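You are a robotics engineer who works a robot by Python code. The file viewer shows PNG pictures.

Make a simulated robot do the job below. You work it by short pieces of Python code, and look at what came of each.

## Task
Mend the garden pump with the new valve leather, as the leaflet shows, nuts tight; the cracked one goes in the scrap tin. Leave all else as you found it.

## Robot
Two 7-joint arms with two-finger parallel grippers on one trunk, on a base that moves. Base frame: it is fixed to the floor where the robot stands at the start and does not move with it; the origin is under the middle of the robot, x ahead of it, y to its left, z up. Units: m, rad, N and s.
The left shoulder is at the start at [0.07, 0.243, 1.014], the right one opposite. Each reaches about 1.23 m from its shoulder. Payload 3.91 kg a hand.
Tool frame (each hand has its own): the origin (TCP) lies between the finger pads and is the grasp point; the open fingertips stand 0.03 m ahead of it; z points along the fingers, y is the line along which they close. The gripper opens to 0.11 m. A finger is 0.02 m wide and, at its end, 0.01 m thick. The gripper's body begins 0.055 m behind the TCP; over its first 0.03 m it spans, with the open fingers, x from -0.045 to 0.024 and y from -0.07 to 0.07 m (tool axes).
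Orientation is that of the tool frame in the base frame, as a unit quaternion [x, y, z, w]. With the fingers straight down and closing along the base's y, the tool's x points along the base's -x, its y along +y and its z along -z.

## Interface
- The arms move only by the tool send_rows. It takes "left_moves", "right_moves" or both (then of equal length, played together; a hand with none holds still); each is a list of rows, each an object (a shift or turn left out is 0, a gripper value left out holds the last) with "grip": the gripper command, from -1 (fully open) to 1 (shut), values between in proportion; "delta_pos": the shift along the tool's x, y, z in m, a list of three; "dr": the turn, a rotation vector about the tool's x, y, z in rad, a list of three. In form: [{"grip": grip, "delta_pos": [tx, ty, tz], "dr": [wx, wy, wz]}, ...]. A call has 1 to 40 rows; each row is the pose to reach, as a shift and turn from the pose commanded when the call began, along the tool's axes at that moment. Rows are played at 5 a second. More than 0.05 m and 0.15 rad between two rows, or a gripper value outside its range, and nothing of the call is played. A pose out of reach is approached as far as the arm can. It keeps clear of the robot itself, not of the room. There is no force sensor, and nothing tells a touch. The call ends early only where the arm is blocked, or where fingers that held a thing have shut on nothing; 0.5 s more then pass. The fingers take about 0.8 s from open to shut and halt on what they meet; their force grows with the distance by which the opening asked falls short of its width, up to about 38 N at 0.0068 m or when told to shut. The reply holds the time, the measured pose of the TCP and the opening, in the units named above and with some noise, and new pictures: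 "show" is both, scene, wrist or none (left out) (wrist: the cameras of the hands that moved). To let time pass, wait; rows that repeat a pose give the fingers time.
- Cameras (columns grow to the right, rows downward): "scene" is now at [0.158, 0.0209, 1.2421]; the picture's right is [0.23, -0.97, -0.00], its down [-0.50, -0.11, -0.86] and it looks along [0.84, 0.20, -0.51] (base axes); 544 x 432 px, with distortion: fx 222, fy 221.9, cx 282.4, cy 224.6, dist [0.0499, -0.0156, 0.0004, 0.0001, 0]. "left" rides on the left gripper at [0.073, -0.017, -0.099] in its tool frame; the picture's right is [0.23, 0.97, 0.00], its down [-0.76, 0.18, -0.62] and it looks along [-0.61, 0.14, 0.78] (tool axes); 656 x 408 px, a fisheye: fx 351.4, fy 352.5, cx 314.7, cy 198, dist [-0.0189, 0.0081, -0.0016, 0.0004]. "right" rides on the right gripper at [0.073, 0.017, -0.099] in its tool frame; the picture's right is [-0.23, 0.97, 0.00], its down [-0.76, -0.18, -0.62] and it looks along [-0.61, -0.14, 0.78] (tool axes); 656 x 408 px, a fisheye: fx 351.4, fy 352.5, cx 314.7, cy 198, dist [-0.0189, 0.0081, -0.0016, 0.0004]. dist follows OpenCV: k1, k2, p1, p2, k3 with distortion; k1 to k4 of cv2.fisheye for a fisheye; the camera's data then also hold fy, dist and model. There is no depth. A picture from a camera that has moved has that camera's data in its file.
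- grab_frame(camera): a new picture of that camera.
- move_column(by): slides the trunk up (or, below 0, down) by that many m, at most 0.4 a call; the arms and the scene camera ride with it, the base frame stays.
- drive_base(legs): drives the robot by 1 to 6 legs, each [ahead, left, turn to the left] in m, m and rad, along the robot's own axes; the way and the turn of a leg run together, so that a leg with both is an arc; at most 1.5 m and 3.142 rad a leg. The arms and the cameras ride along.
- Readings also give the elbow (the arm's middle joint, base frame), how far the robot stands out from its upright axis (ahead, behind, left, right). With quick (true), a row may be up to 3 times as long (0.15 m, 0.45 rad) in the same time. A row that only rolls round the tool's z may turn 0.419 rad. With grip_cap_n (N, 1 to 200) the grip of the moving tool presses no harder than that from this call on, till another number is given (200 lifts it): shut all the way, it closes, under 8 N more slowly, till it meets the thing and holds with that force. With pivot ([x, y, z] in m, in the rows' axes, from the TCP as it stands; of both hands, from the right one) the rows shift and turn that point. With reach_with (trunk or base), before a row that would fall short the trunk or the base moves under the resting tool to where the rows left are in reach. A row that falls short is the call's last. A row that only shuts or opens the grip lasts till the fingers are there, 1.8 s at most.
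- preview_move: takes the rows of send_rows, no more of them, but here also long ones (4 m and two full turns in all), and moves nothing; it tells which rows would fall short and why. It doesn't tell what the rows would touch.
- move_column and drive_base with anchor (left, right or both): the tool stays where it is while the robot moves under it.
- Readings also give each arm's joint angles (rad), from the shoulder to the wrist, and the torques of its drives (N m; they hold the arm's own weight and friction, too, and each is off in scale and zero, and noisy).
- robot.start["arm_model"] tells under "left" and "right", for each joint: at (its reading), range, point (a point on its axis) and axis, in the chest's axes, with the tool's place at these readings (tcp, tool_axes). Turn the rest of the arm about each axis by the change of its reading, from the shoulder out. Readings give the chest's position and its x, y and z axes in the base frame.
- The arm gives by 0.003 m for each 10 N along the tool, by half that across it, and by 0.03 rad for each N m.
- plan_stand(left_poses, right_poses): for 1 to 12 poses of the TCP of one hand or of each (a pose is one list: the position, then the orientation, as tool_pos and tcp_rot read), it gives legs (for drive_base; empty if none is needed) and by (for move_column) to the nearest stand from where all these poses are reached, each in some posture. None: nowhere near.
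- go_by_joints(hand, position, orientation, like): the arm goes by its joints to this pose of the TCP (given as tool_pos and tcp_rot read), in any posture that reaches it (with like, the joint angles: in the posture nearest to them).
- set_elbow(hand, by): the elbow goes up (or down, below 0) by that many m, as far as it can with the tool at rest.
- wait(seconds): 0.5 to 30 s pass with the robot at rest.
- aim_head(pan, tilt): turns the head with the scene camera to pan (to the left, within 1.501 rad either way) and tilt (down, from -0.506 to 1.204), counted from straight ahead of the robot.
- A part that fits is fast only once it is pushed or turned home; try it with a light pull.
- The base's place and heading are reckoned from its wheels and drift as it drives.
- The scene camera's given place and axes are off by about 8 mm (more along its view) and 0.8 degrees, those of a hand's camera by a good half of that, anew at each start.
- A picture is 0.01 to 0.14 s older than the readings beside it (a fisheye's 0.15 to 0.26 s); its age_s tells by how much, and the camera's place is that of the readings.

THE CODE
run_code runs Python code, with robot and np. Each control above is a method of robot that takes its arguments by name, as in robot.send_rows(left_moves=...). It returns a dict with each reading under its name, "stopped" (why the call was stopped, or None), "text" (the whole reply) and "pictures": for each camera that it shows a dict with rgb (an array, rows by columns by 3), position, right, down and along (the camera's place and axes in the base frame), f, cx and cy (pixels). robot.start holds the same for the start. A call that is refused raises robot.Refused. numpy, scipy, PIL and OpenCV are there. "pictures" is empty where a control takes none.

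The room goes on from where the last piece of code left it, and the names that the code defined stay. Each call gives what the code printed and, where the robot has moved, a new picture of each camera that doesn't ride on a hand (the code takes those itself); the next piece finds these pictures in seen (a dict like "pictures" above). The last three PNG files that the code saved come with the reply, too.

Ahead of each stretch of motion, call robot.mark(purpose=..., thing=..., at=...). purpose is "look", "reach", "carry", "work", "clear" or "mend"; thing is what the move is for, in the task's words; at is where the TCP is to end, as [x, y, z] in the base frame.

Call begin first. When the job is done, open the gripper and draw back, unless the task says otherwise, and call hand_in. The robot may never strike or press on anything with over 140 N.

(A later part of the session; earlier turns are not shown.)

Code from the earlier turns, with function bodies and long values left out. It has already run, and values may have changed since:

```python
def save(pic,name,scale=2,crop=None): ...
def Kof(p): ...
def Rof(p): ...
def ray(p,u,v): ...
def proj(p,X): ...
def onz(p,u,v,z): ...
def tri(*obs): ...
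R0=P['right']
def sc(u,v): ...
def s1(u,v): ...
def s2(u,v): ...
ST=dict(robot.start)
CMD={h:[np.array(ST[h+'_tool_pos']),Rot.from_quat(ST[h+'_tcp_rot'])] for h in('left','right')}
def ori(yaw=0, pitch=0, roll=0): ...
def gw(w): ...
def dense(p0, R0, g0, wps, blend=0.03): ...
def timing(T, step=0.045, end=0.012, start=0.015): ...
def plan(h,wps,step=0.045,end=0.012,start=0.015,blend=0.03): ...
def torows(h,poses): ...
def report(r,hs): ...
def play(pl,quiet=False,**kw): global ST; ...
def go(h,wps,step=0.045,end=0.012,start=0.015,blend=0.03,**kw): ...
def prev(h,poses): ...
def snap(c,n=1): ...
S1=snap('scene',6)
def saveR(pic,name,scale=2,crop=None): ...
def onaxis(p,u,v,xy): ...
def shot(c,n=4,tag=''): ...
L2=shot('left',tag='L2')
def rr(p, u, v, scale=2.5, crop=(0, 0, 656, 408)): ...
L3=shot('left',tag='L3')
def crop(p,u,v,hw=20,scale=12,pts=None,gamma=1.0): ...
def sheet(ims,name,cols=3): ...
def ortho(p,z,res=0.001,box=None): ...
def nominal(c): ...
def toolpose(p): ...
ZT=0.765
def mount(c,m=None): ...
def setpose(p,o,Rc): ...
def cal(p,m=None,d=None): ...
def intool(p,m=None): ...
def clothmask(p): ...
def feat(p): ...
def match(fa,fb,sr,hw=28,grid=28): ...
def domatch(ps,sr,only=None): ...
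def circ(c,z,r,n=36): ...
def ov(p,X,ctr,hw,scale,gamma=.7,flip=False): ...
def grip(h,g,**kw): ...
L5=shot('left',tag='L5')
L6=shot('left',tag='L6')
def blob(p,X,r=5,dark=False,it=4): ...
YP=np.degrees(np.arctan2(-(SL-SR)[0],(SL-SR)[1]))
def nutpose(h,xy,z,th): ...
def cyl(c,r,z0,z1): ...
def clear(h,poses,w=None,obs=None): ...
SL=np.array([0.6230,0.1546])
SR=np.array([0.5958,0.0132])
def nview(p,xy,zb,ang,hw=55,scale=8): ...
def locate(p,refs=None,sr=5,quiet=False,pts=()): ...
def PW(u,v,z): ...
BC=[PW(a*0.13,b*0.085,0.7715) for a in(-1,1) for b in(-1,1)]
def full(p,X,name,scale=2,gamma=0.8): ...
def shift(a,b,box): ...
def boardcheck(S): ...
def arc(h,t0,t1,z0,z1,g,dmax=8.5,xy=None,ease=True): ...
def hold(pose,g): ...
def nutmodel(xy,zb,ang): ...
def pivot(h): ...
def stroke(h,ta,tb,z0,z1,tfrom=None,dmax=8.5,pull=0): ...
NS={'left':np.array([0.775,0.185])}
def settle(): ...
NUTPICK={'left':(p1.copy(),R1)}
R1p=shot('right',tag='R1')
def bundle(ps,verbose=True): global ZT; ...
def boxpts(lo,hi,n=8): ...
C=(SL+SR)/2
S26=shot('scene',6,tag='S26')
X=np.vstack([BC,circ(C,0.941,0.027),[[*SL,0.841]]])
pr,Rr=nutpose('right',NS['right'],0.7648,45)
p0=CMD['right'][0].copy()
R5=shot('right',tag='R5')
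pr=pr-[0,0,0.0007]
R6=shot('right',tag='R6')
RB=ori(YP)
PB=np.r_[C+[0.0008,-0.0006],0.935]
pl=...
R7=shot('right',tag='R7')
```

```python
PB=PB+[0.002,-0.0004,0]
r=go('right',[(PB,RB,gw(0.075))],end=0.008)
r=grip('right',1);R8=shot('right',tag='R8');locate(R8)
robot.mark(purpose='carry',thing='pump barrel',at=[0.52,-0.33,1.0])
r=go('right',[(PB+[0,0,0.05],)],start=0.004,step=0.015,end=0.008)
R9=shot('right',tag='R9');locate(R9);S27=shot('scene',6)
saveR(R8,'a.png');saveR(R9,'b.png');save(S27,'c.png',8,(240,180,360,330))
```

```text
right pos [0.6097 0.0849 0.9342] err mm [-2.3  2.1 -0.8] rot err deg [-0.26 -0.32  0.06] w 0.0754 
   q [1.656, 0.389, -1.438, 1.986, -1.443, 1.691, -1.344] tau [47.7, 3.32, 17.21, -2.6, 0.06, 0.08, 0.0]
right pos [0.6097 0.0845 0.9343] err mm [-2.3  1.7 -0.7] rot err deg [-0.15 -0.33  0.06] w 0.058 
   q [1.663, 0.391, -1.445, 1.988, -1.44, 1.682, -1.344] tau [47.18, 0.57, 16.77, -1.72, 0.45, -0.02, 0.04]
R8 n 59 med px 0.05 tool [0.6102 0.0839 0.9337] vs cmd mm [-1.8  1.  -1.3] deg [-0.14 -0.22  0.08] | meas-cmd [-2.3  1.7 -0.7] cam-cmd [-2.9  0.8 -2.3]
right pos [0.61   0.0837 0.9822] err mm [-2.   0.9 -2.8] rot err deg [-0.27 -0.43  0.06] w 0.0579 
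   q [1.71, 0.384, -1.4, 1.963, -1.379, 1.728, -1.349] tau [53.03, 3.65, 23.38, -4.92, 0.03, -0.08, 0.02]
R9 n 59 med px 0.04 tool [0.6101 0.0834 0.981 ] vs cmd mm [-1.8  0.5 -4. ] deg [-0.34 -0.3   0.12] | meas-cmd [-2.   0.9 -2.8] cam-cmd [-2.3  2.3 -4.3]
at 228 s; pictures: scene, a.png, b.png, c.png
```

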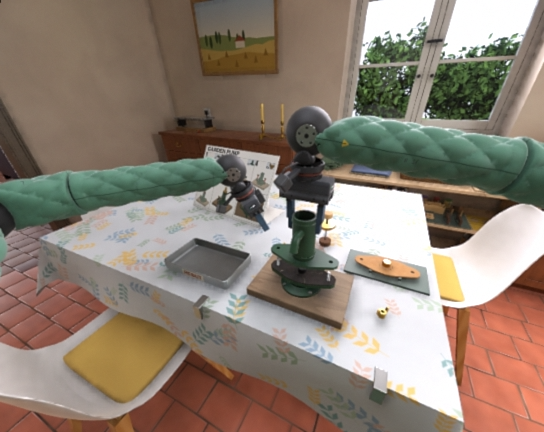

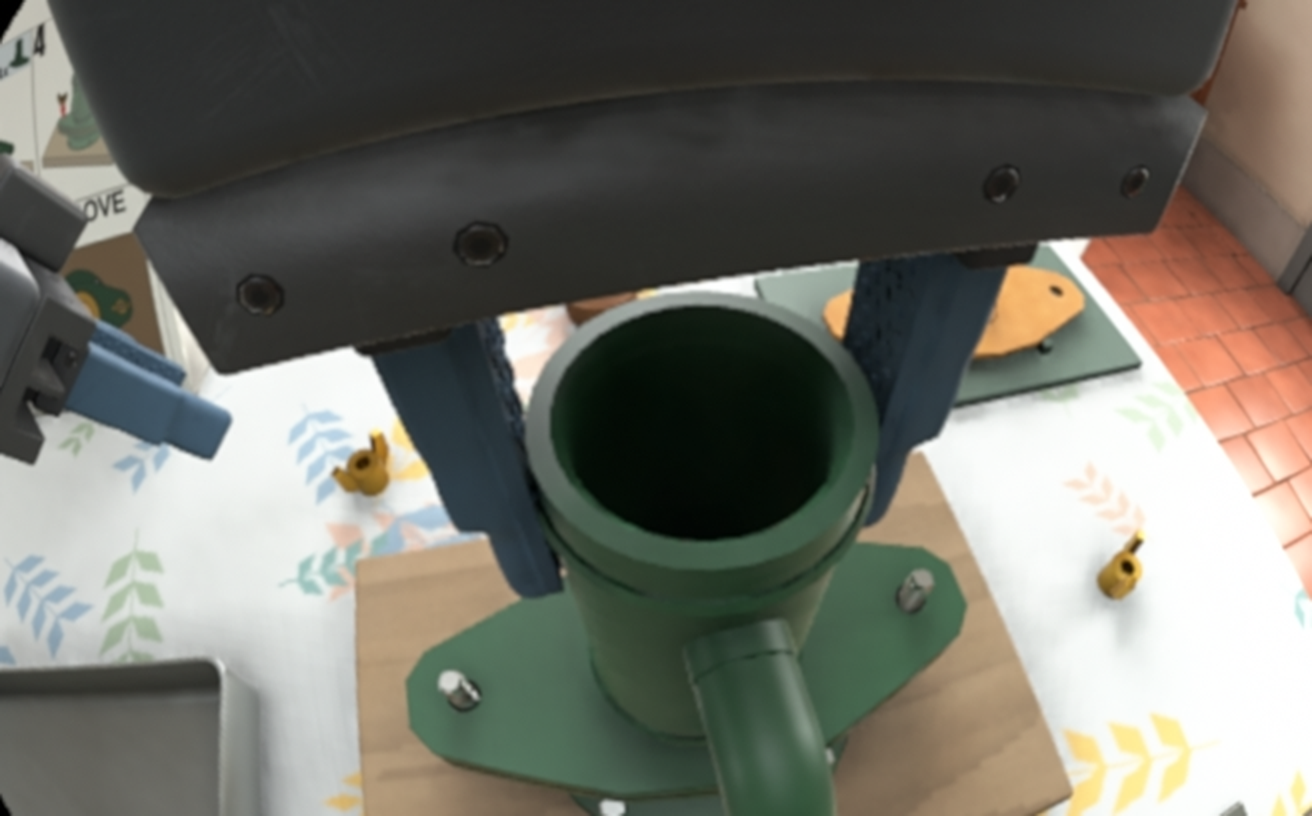

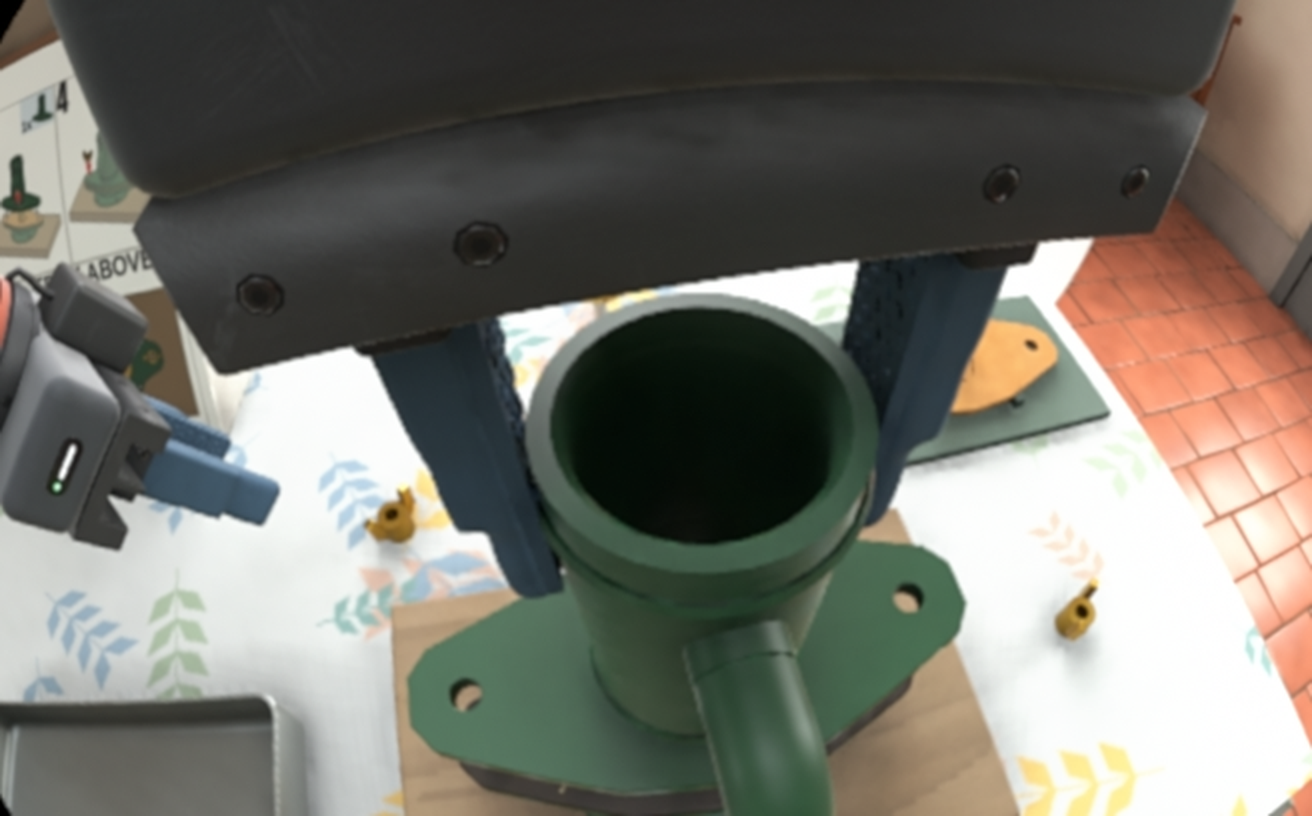

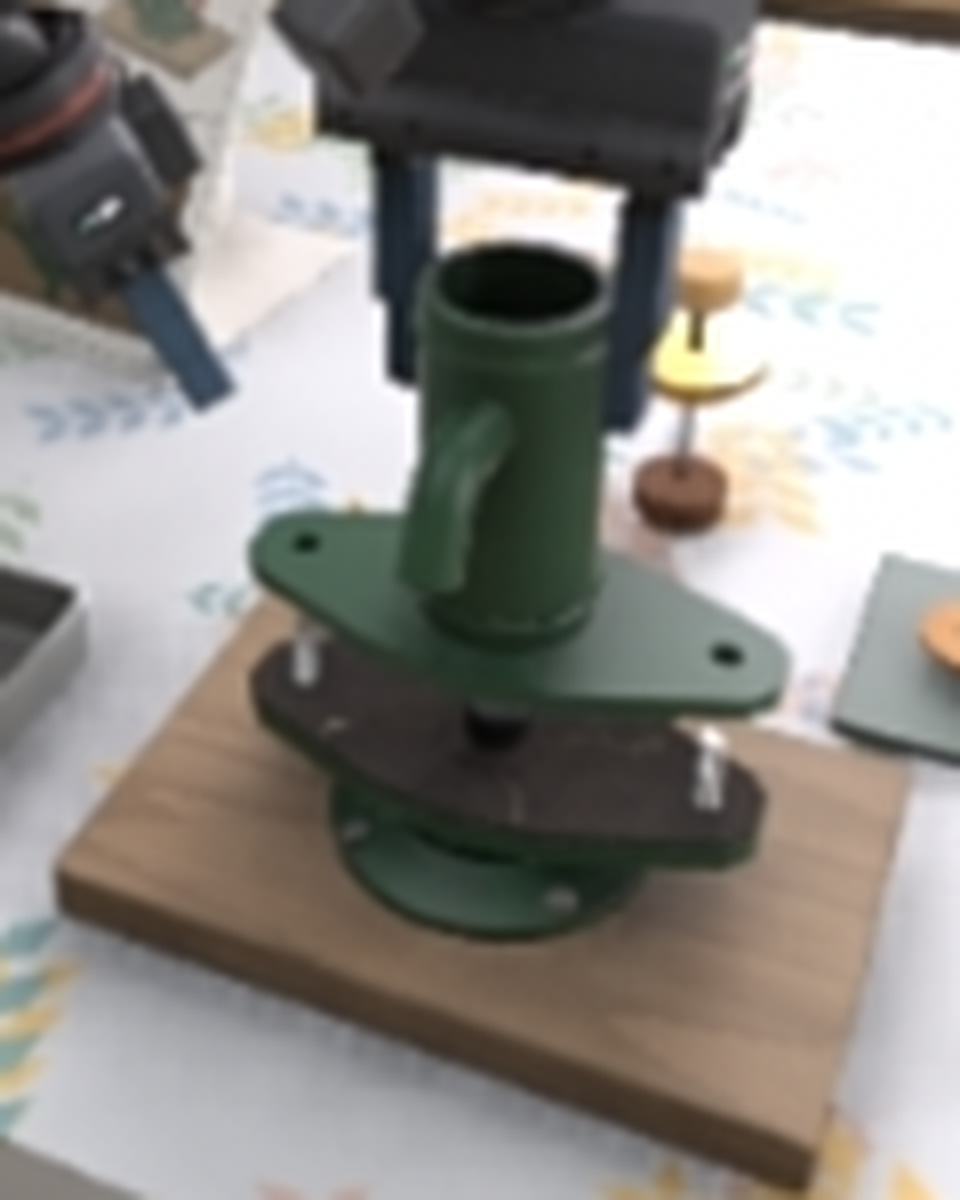

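```python
PH=np.array([0.475,-0.165,0.93])
robot.mark(purpose='carry',thing='pump barrel',at=PH.tolist())
pl=plan('right',[([0.52,-0.09,0.99],),(PH,)],step=0.035,start=0.01,end=0.01,blend=0.05);prev('right',pl)
r=play({'right':pl})
robot.mark(purpose='reach',thing='cracked valve leather',at=[*C,0.85])
pl=plan('left',[([0.68,0.17,0.925],ori(-33,12)),([C[0]-0.001,C[1],0.915],ori(YP),gw(0.045))],blend=0.06,end=0.008);clear('left',pl,obs=['plunger'])
r=play({'left':pl});settle()
L25=shot('left',tag='L25');locate(L25);R10=shot('right',tag='R10');locate(R10)
X=np.array([[*SL,0.841],[*SR,0.841],[*C,0.835],[*SL,0.818],[*SR,0.818]])
full(L25,X,'a.png');full(R10,X,'b.png')
```

```text
every row is in reach
right pos [ 0.4727 -0.1668  0.9302] err mm [-2.3 -1.8  0.2] rot err deg [-0.16 -0.45  0.06] w 0.0579 
   q [1.634, 0.942, -1.354, 2.475, -1.349, 1.707, -1.403] tau [37.81, 1.85, 17.45, -5.9, 0.04, -0.12, -0.07]
{'plunger': (0.1668, 't2', 2)}
left pos [0.607  0.083  0.9153] err mm [-1.2 -0.8  0.3] rot err deg [-0.14 -0.22  0.17] w 0.0447 
   q [1.794, 0.728, -1.627, 2.161, 1.749, -1.552, 1.243] tau [40.34, -2.7, 14.95, -2.81, 0.35, -0.82, -0.37]
L25 n 174 med px 0.04 tool [0.6069 0.0838 0.9134] vs cmd mm [-1.2 -0.1 -1.6] deg [-0.06  0.01  0.23] | meas-cmd [-0.9 -0.5  0.1] cam-cmd [-1.5 -0.3 -2.3]
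R10 n 117 med px 0.04 tool [ 0.4721 -0.1674  0.9285] vs cmd mm [-2.9 -2.4 -1.5] deg [-0.21 -0.22  0.1 ] | meas-cmd [-2.  -2.8  0.2] cam-cmd [-3.7 -2.  -2.5]
at 234 s; pictures: scene, a.png, b.png
```

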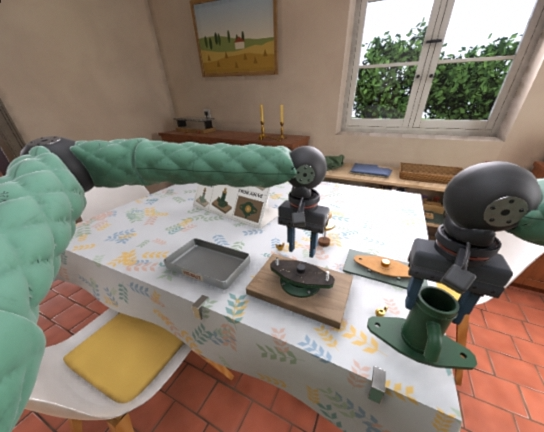

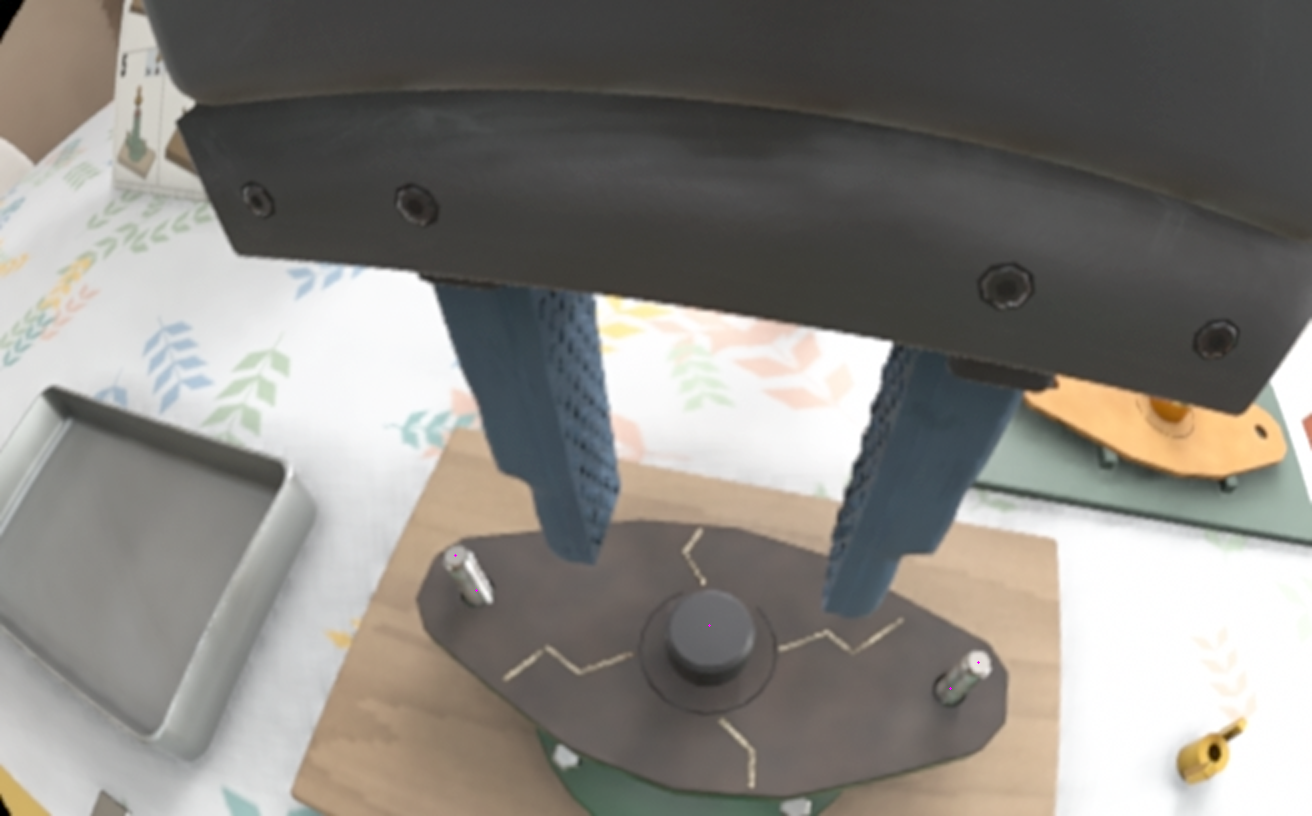

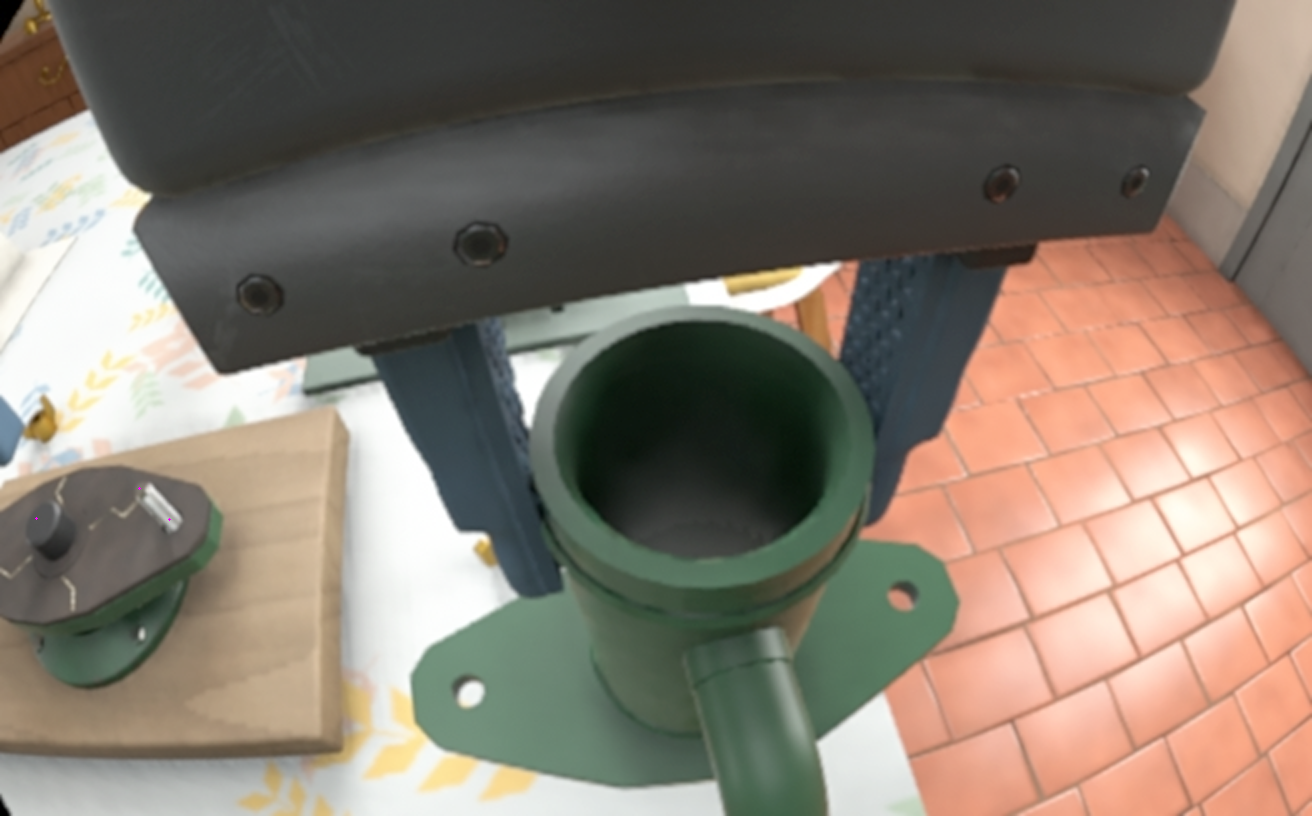

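```python
cl,cr=cal(L25),cal(R10)
a=lambda p,u,v:rr(cal(p),u,v,2)
print('crack',tri(a(L25,752,750),a(R10,72,594)),tri(a(L25,852,652),a(R10,128,517)),tri(a(L25,752,787),a(R10,72,611)))
print('knob top',tri(a(L25,711,630),a(R10,42,526)),'stud',tri(a(L25,978,662),a(R10,143,491)))
print('table edge',onz(*a(R10,888,700),ZT),onz(*a(R10,928,812),ZT))
def holes(p,uvs,dark=None):
    c=intool(p);o=c['position'];d=[ray(c,*uv)[1] for uv in uvs]
    k=0.144/np.linalg.norm(d[0]/d[0][2]-d[1]/d[1][2]);return np.array([o+k*x/x[2] for x in d])
for p,uv in((R9,[(466,694),(907,598)]),(R10,[(468,691),(902,596)])): print(holes(p,[rr(p,*q,2)[1:] for q in uv]))
```

```text
crack (array([0.5785, 0.0718, 0.8171]), [0.0011, 0.0011]) (array([0.6097, 0.0415, 0.8141]), [0.0001, 0.0001]) (array([0.5688, 0.0712, 0.8172]), [0.0002, 0.0002])
knob top (array([0.6089, 0.0839, 0.8312]), [0.0007, 0.0007]) stud (array([0.5961, 0.013 , 0.8393]), [0.0003, 0.0003])
table edge [ 0.4404 -0.2405  0.7519] [ 0.3913 -0.2315  0.7519]
[[-0.0002  0.0716  0.1102]
 [ 0.0002 -0.0724  0.1102]]
[[-0.0022  0.0717  0.1133]
 [-0.0021 -0.0723  0.1133]]
at 234 s; pictures: none, as the robot has not moved
```

```python
PH=np.array([0.475,-0.152,0.8765])
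robot.mark(purpose='carry',thing='pump barrel',at=PH.tolist())
r=go('right',[(PH+[0,0,0.025],),(PH,)],end=0.004)
robot.mark(purpose='reach',thing='cracked valve leather',at=[*C,0.85])
PLe=np.array([C[0]+0.0005,C[1],0.8495])
r=go('left',[(PLe,None,gw(0.04))],end=0.006)
r=grip('left',1,grip_cap_n=30)
L26=shot('left',tag='L26');locate(L26);R11=shot('right',tag='R11');locate(R11);report(ST,['right'])
full(L26,X,'a.png');full(R11,X,'b.png')
```

```text
right pos [ 0.4736 -0.152   0.8759] err mm [-1.4  0.  -0.6] rot err deg [-0.15 -0.33  0.06] w 0.0579 
   q [1.552, 0.911, -1.408, 2.485, -1.475, 1.672, -1.375] tau [38.73, 3.33, 17.39, -2.56, 0.02, 0.1, -0.07]
left pos [0.6099 0.084  0.8509] err mm [0.2 0.2 1.4] rot err deg [ 0.11 -0.01  0.29] w 0.0416 
   q [1.723, 0.726, -1.684, 2.168, 1.648, -1.494, 1.248] tau [37.42, -4.07, 13.0, -1.4, 0.65, -0.73, -0.24]
left pos [0.6096 0.0839 0.8509] err mm [-0.   0.1  1.4] rot err deg [ 0.11 -0.01  0.17] w 0.023 
   q [1.721, 0.726, -1.684, 2.168, 1.648, -1.496, 1.248] tau [36.67, -3.53, 12.51, 0.87, 0.51, -1.02, -0.47]
L26 n 45 med px 0.04 tool [0.6093 0.084  0.8492] vs cmd mm [-0.3  0.1 -0.3] deg [0.05 0.02 0.17] | meas-cmd [-0.   0.1  1.4] cam-cmd [ 0.6  0.4 -0.6]
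R11 n 81 med px 0.04 tool [ 0.4735 -0.1523  0.876 ] vs cmd mm [-1.5 -0.3 -0.5] deg [-0.15 -0.11  0.08] | meas-cmd [-1.6 -0.9  0.1] cam-cmd [-2.4  0.2 -1.5]
right pos [ 0.4734 -0.1529  0.8766] err mm [-1.6 -0.9  0.1] rot err deg [-0.14 -0.22  0.06] w 0.0579 
   q [1.55, 0.911, -1.408, 2.484, -1.473, 1.672, -1.377] tau [38.73, 2.61, 16.55, -2.79, 0.12, 0.06, 0.03]
at 238 s; pictures: scene, a.png, b.png
```

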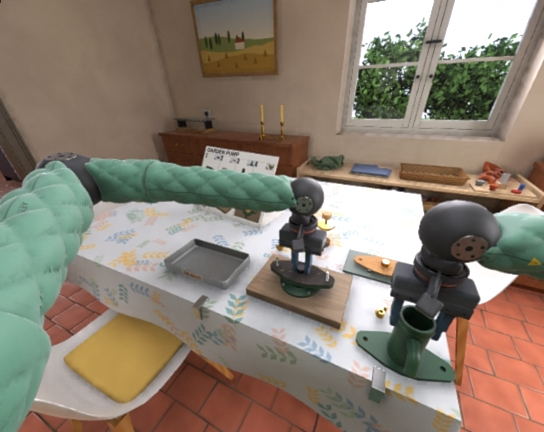

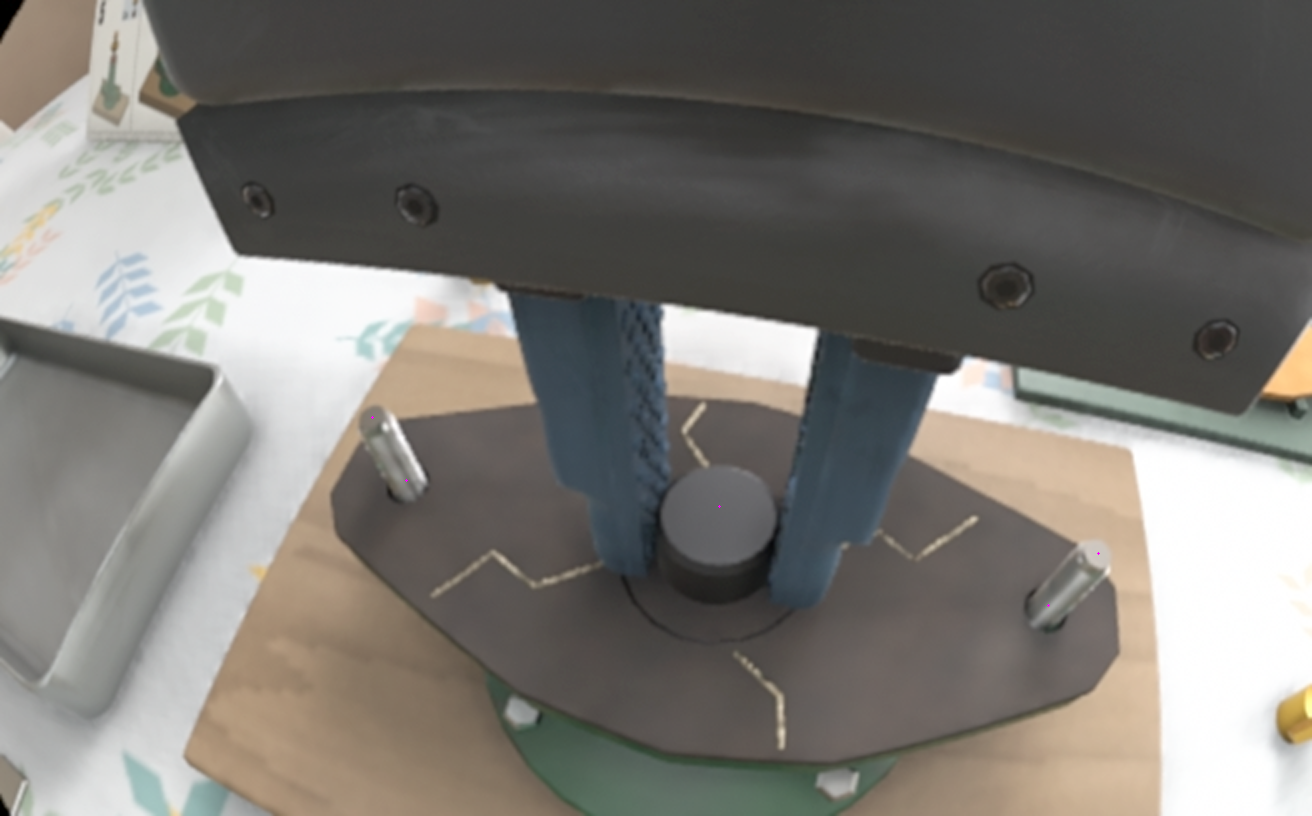

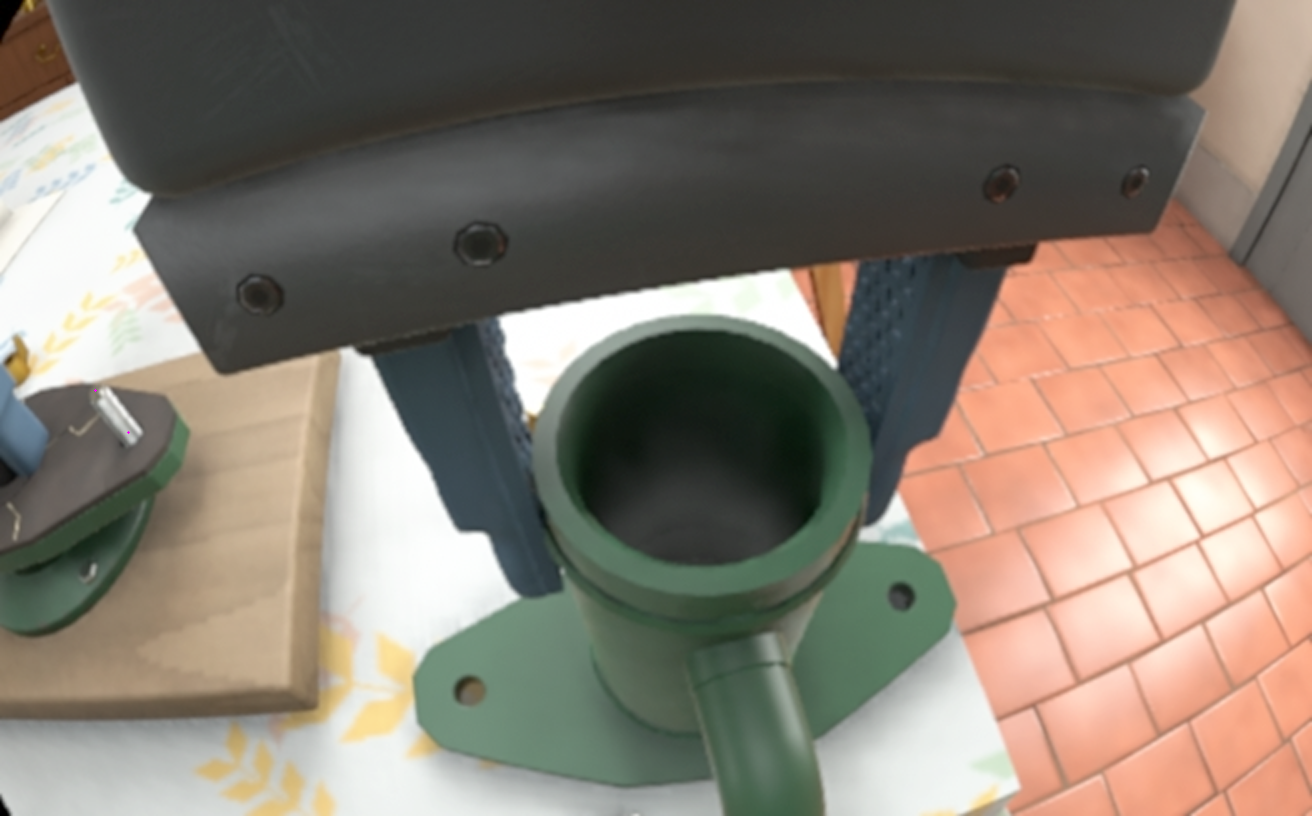

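```python
b=lambda p,u,v:rr(cal(p),u,v,2.5)
print('rim FR',tri(b(L3,522,678),b(L2,797,882),a(L25,290,462)),'rim FL',tri(b(L3,230,587),b(L2,364,775),a(L25,50,388)))
print('floor FL',tri(b(L3,247,614),b(L2,383,811),a(L25,70,416)))
box=(0.52,0.80,0.22,0.56)
sheet([ortho(cal(p),z,0.0005,box)[0] for p,z in((L3,0.785),(L6,0.785),(L3,0.754),(S1,0.785))],'a.png',2)
box=(0.66,0.84,-0.28,-0.03)
sheet([ortho(cal(p),0.771,0.0003,box)[0] for p in(L6,R1p,R0,L5)],'b.png',2)
print('new knob',tri(a(R1p,360,596),a(L6,1031,578),a(L5,1099,499)))
```

```text
rim FR (array([0.6856, 0.2665, 0.786 ]), [0.0005, 0.0011, 0.0011]) rim FL (array([0.7282, 0.4913, 0.7842]), [0.0008, 0.0008, 0.0003])
floor FL (array([0.7234, 0.4882, 0.7608]), [0.001, 0.0008, 0.0013])
new knob (array([ 0.749 , -0.1577,  0.7829]), [0.0011, 0.0008, 0.0004])
at 238 s; pictures: a.png, b.png
```

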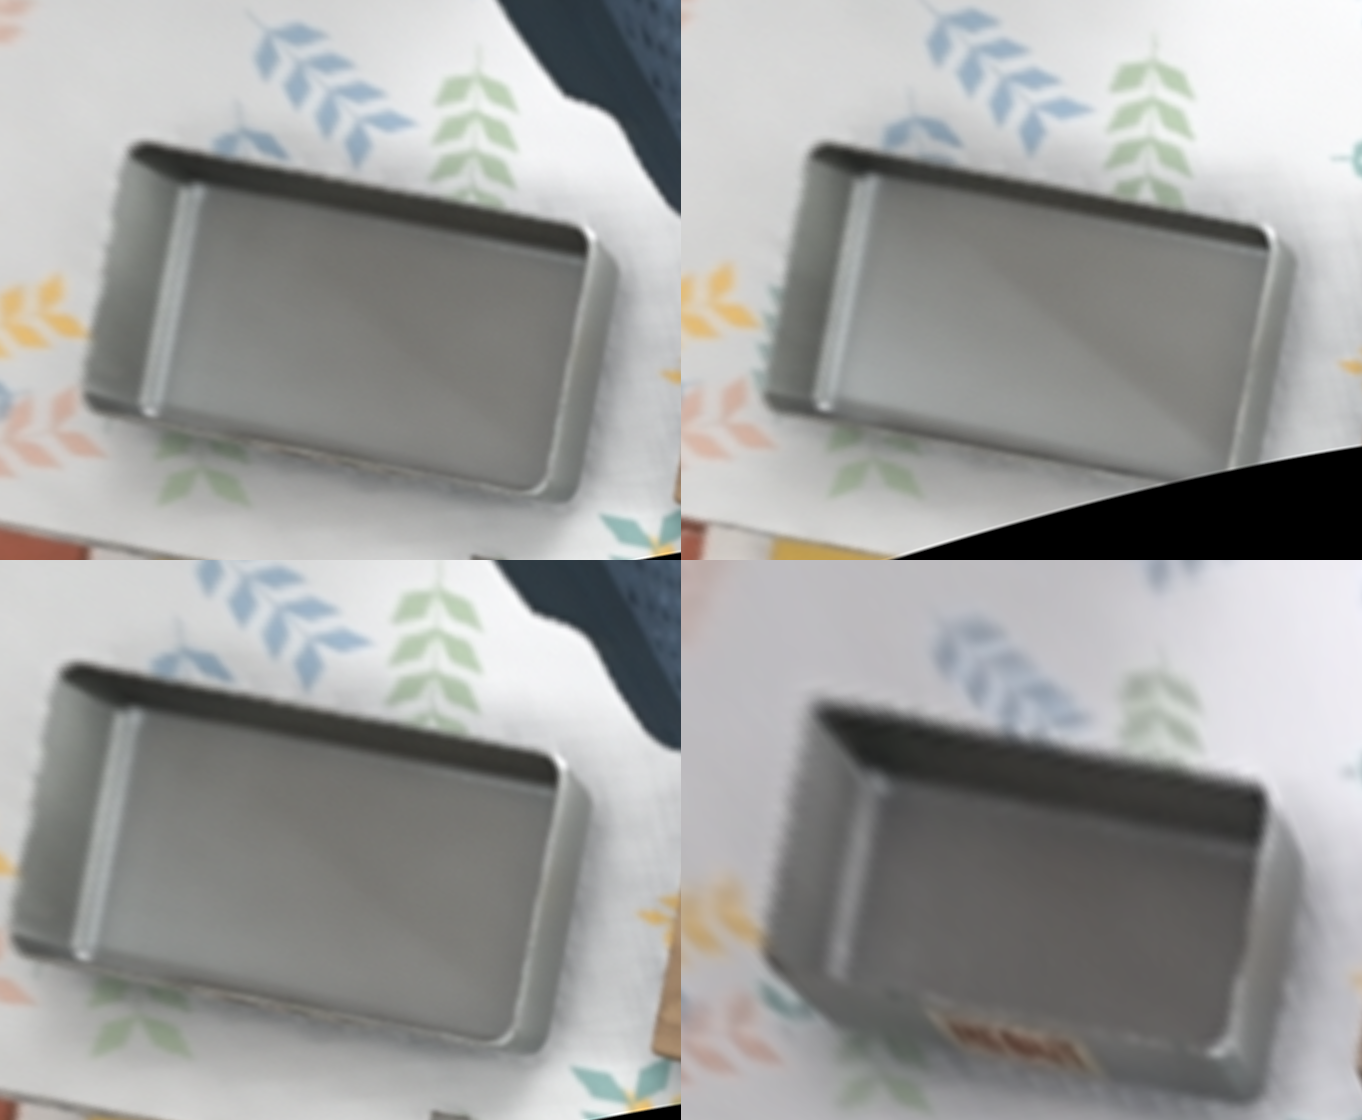

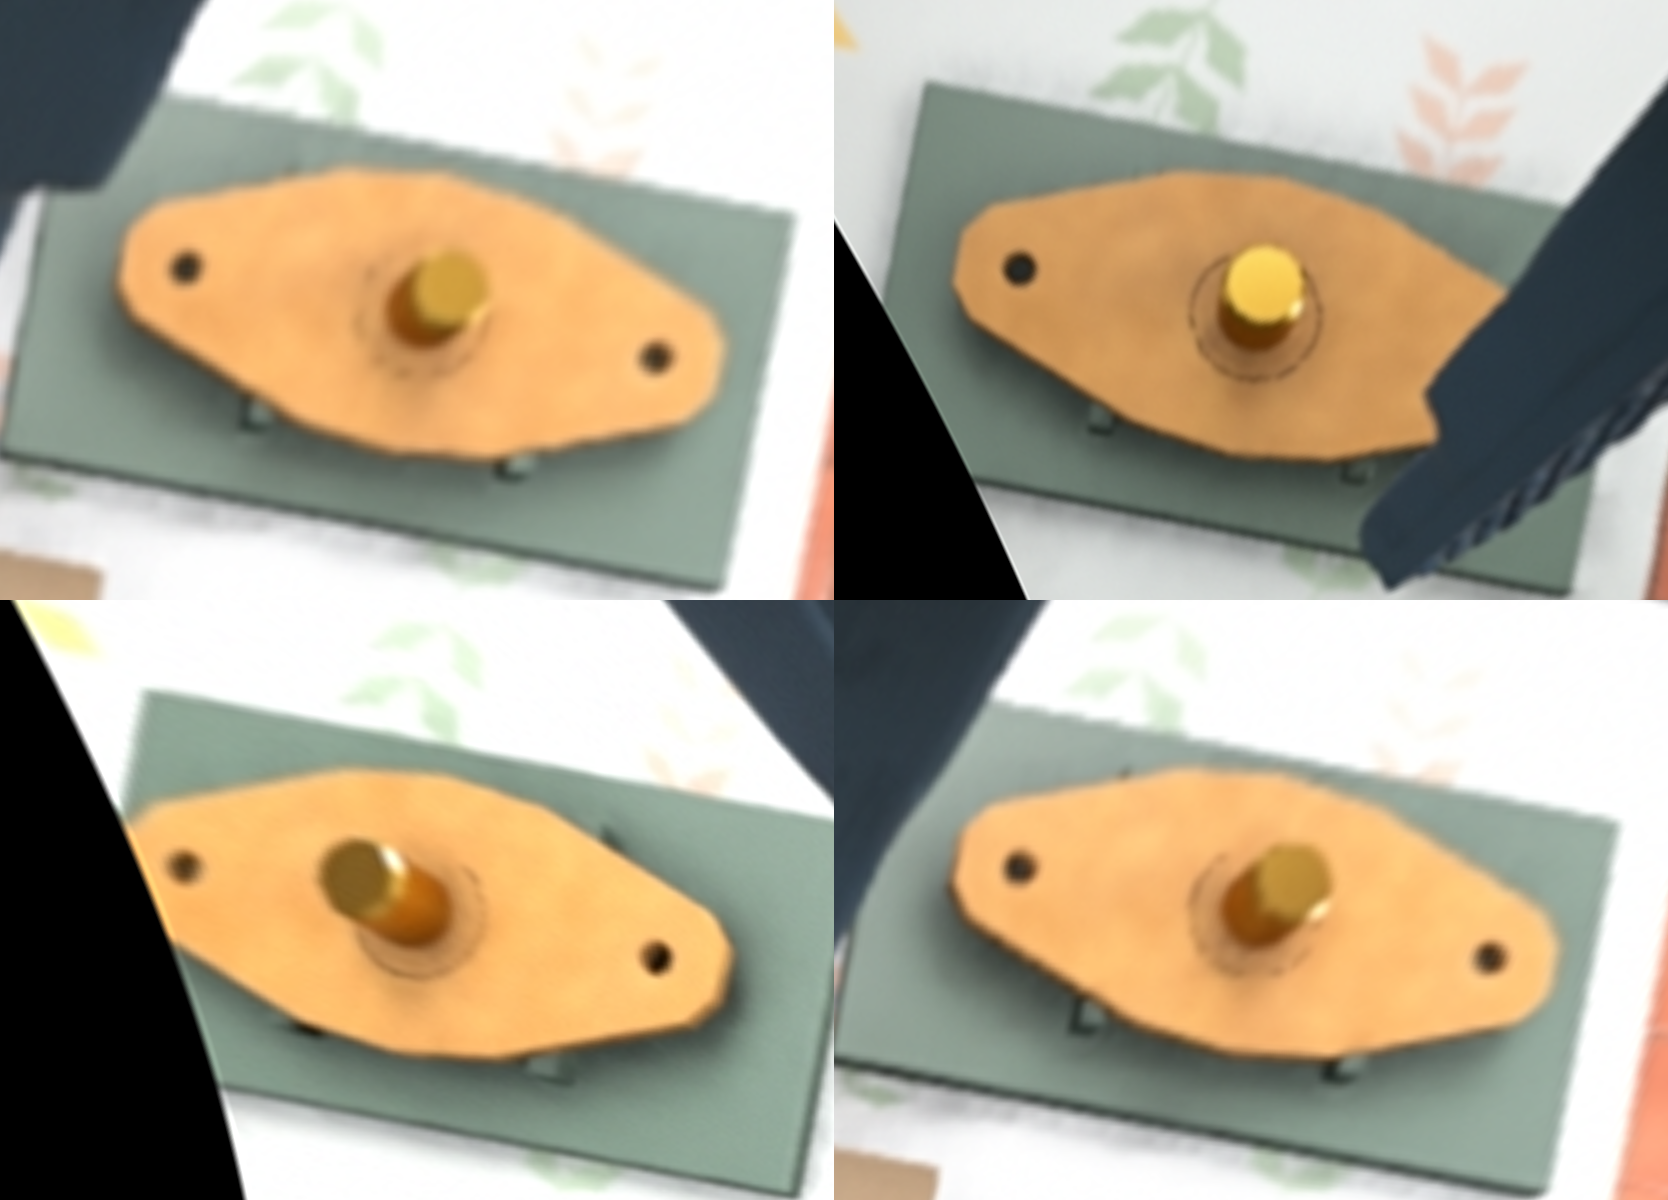

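```python
PT=np.array([0.6405,0.39,0.795])
robot.mark(purpose='carry',thing='cracked valve leather',at=PT.tolist())
r=go('left',[(PLe+[0,0,0.045],)],start=0.004,step=0.015,end=0.008)
L27=shot('left',tag='L27');locate(L27);R12=shot('right',tag='R12');S28=shot('scene',6)
saveR(L27,'a.png');sheet([crop(R12,600,200,60,7)[::-1,::-1],crop(S28,300,265,60,7)],'b.png',2)
```

```text
left pos [0.6097 0.0858 0.8948] err mm [0.  2.  0.3] rot err deg [0.12 0.1  0.17] w 0.0228 
   q [1.777, 0.724, -1.649, 2.159, 1.723, -1.534, 1.239] tau [39.34, -5.47, 16.2, -1.89, 0.57, -0.85, -0.41]
L27 n 0 med px -1.00 tool [0.6091 0.0843 0.8938] vs cmd mm [-0.5  0.5 -0.7] deg [0.05 0.14 0.21] | meas-cmd [0.  2.  0.3] cam-cmd [-1.1 -1.  -1.6]
at 240 s; pictures: scene, a.png, b.png
```

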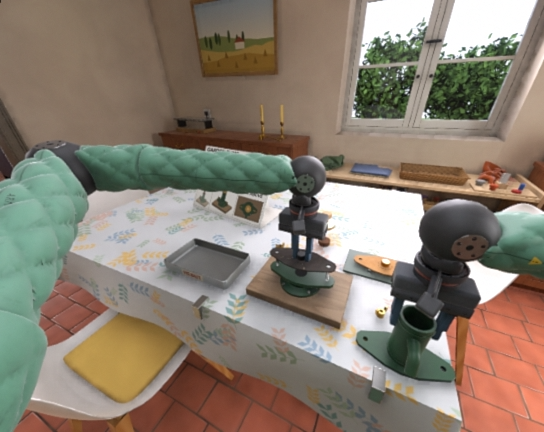

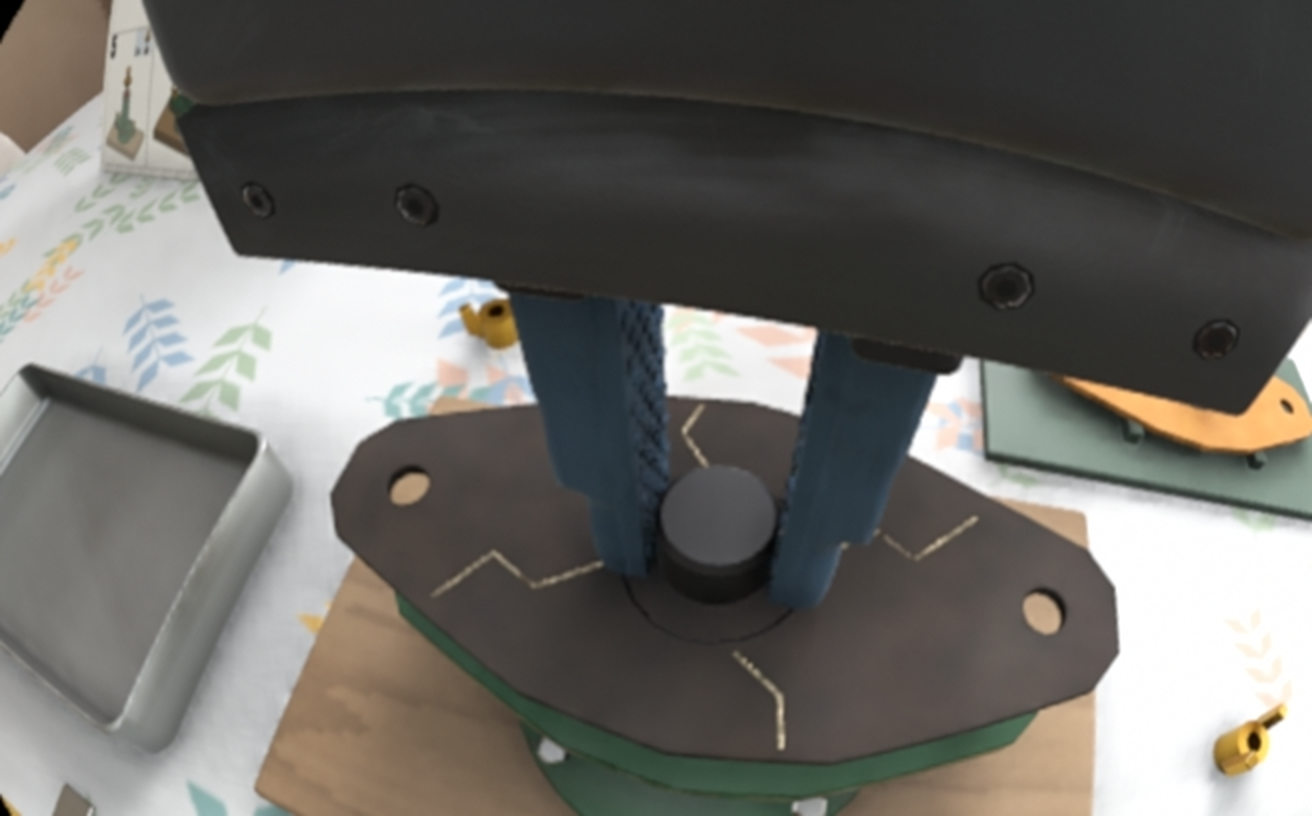

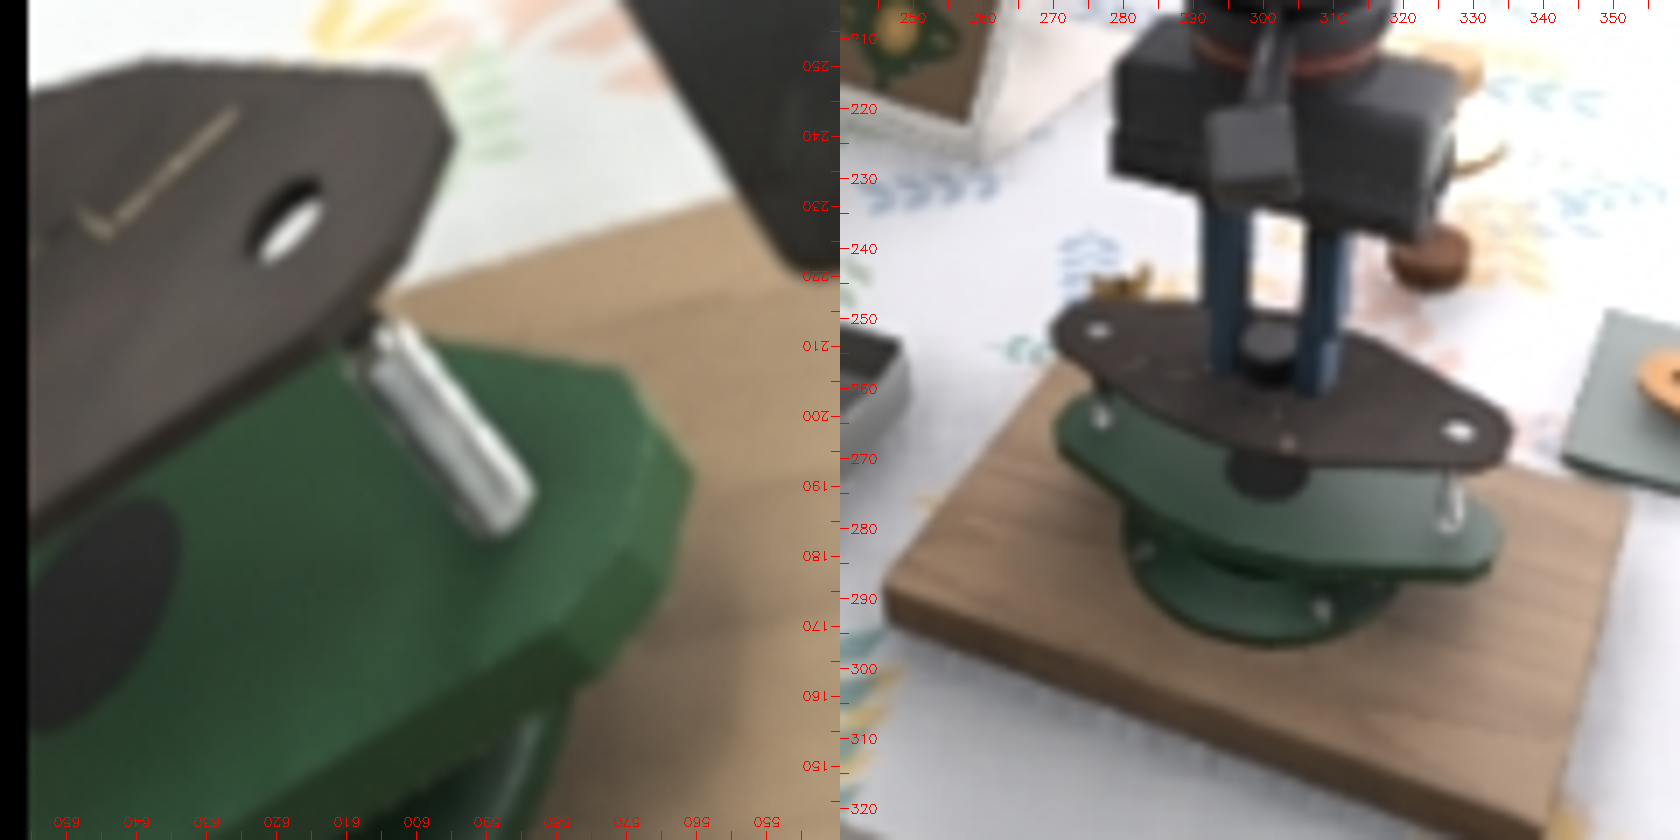

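```python
print(holes(L27,[rr(L27,*q,2)[1:] for q in [(409,486),(1044,611)]]))
PT[2]=0.7935
r=go('left',[([0.635,0.36,0.885],),(PT+[0,0,0.04],),(PT,)],end=0.005,blend=0.04)
robot.mark(purpose='clear',thing='cracked valve leather',at=(PT+[0,0,0.07]).tolist())
r=grip('left',gw(0.042));L28=shot('left',tag='L28');saveR(L28,'a.png',1.5)
NL=np.array([0.7596+0.7327,-0.0856-0.2268])/2
pl=plan('left',[(PT+[0,0,0.10],),([0.67,0.1,0.935],),([*NL,0.90],),([*NL,0.86],)],blend=0.06,end=0.008);clear('left',pl,obs=['plunger']);prev('left',pl)
```

```text
[[-0.0001  0.0721  0.0335]
 [ 0.0004 -0.0719  0.0335]]
left pos [0.6398 0.391  0.7938] err mm [-0.7  1.   0.3] rot err deg [0.   0.   0.17] w 0.0228 
   q [1.665, 1.241, -1.74, 2.101, 1.552, -1.482, 0.674] tau [29.7, -3.31, 16.02, 1.12, 0.39, -0.46, -0.36]
left pos [0.6397 0.3915 0.794 ] err mm [-0.8  1.5  0.5] rot err deg [0.01 0.11 0.17] w 0.0417 
   q [1.665, 1.241, -1.74, 2.101, 1.553, -1.482, 0.672] tau [27.8, -4.26, 16.46, 0.26, 0.27, -0.76, -0.4]
{'plunger': (0.1055, 't1', 12)}
every row is in reach
at 244 s; pictures: scene, a.png
```

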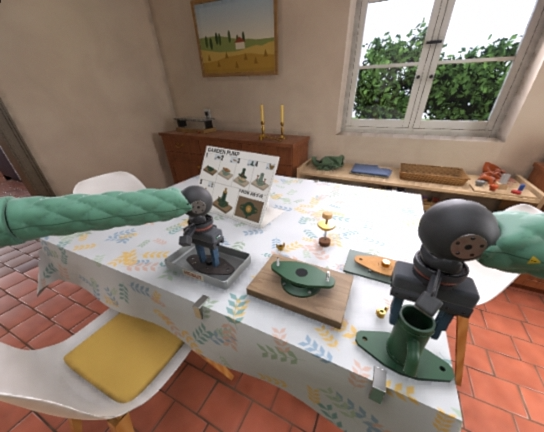

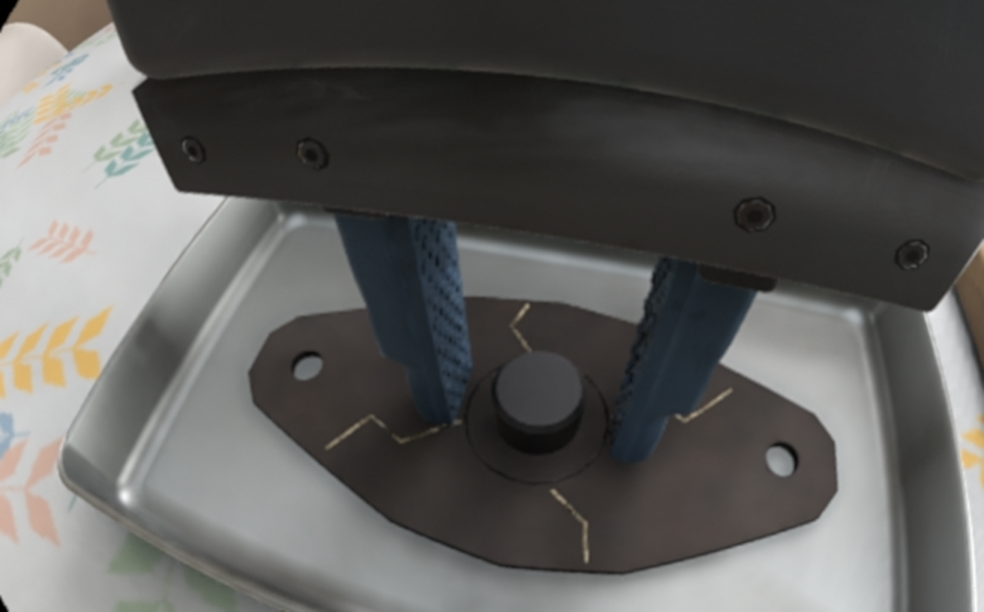

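```python
robot.mark(purpose='reach',thing='new valve leather',at=[*NL,0.805])
r=play({'left':pl});settle()
L29=shot('left',tag='L29');locate(L29)
full(L29,np.array([[0.7596,-0.0856,0.771],[0.7327,-0.2268,0.771],[*NL,0.787]]),'a.png')
```

```text
left pos [ 0.7464 -0.155   0.8617] err mm [0.2 1.2 1.7] rot err deg [0.12 0.1  0.17] w 0.0417 
   q [1.714, 0.227, -1.672, 1.607, 1.7, -1.494, 1.183] tau [52.31, 0.82, 17.63, -1.28, 0.63, -0.68, -0.52]
L29 n 196 med px 0.05 tool [ 0.746  -0.1559  0.8609] vs cmd mm [-0.2  0.3  0.9] deg [0.01 0.14 0.11] | meas-cmd [0.2 1.  1.6] cam-cmd [ 1.   0.2 -0.3]
at 249 s; pictures: scene, a.png
```

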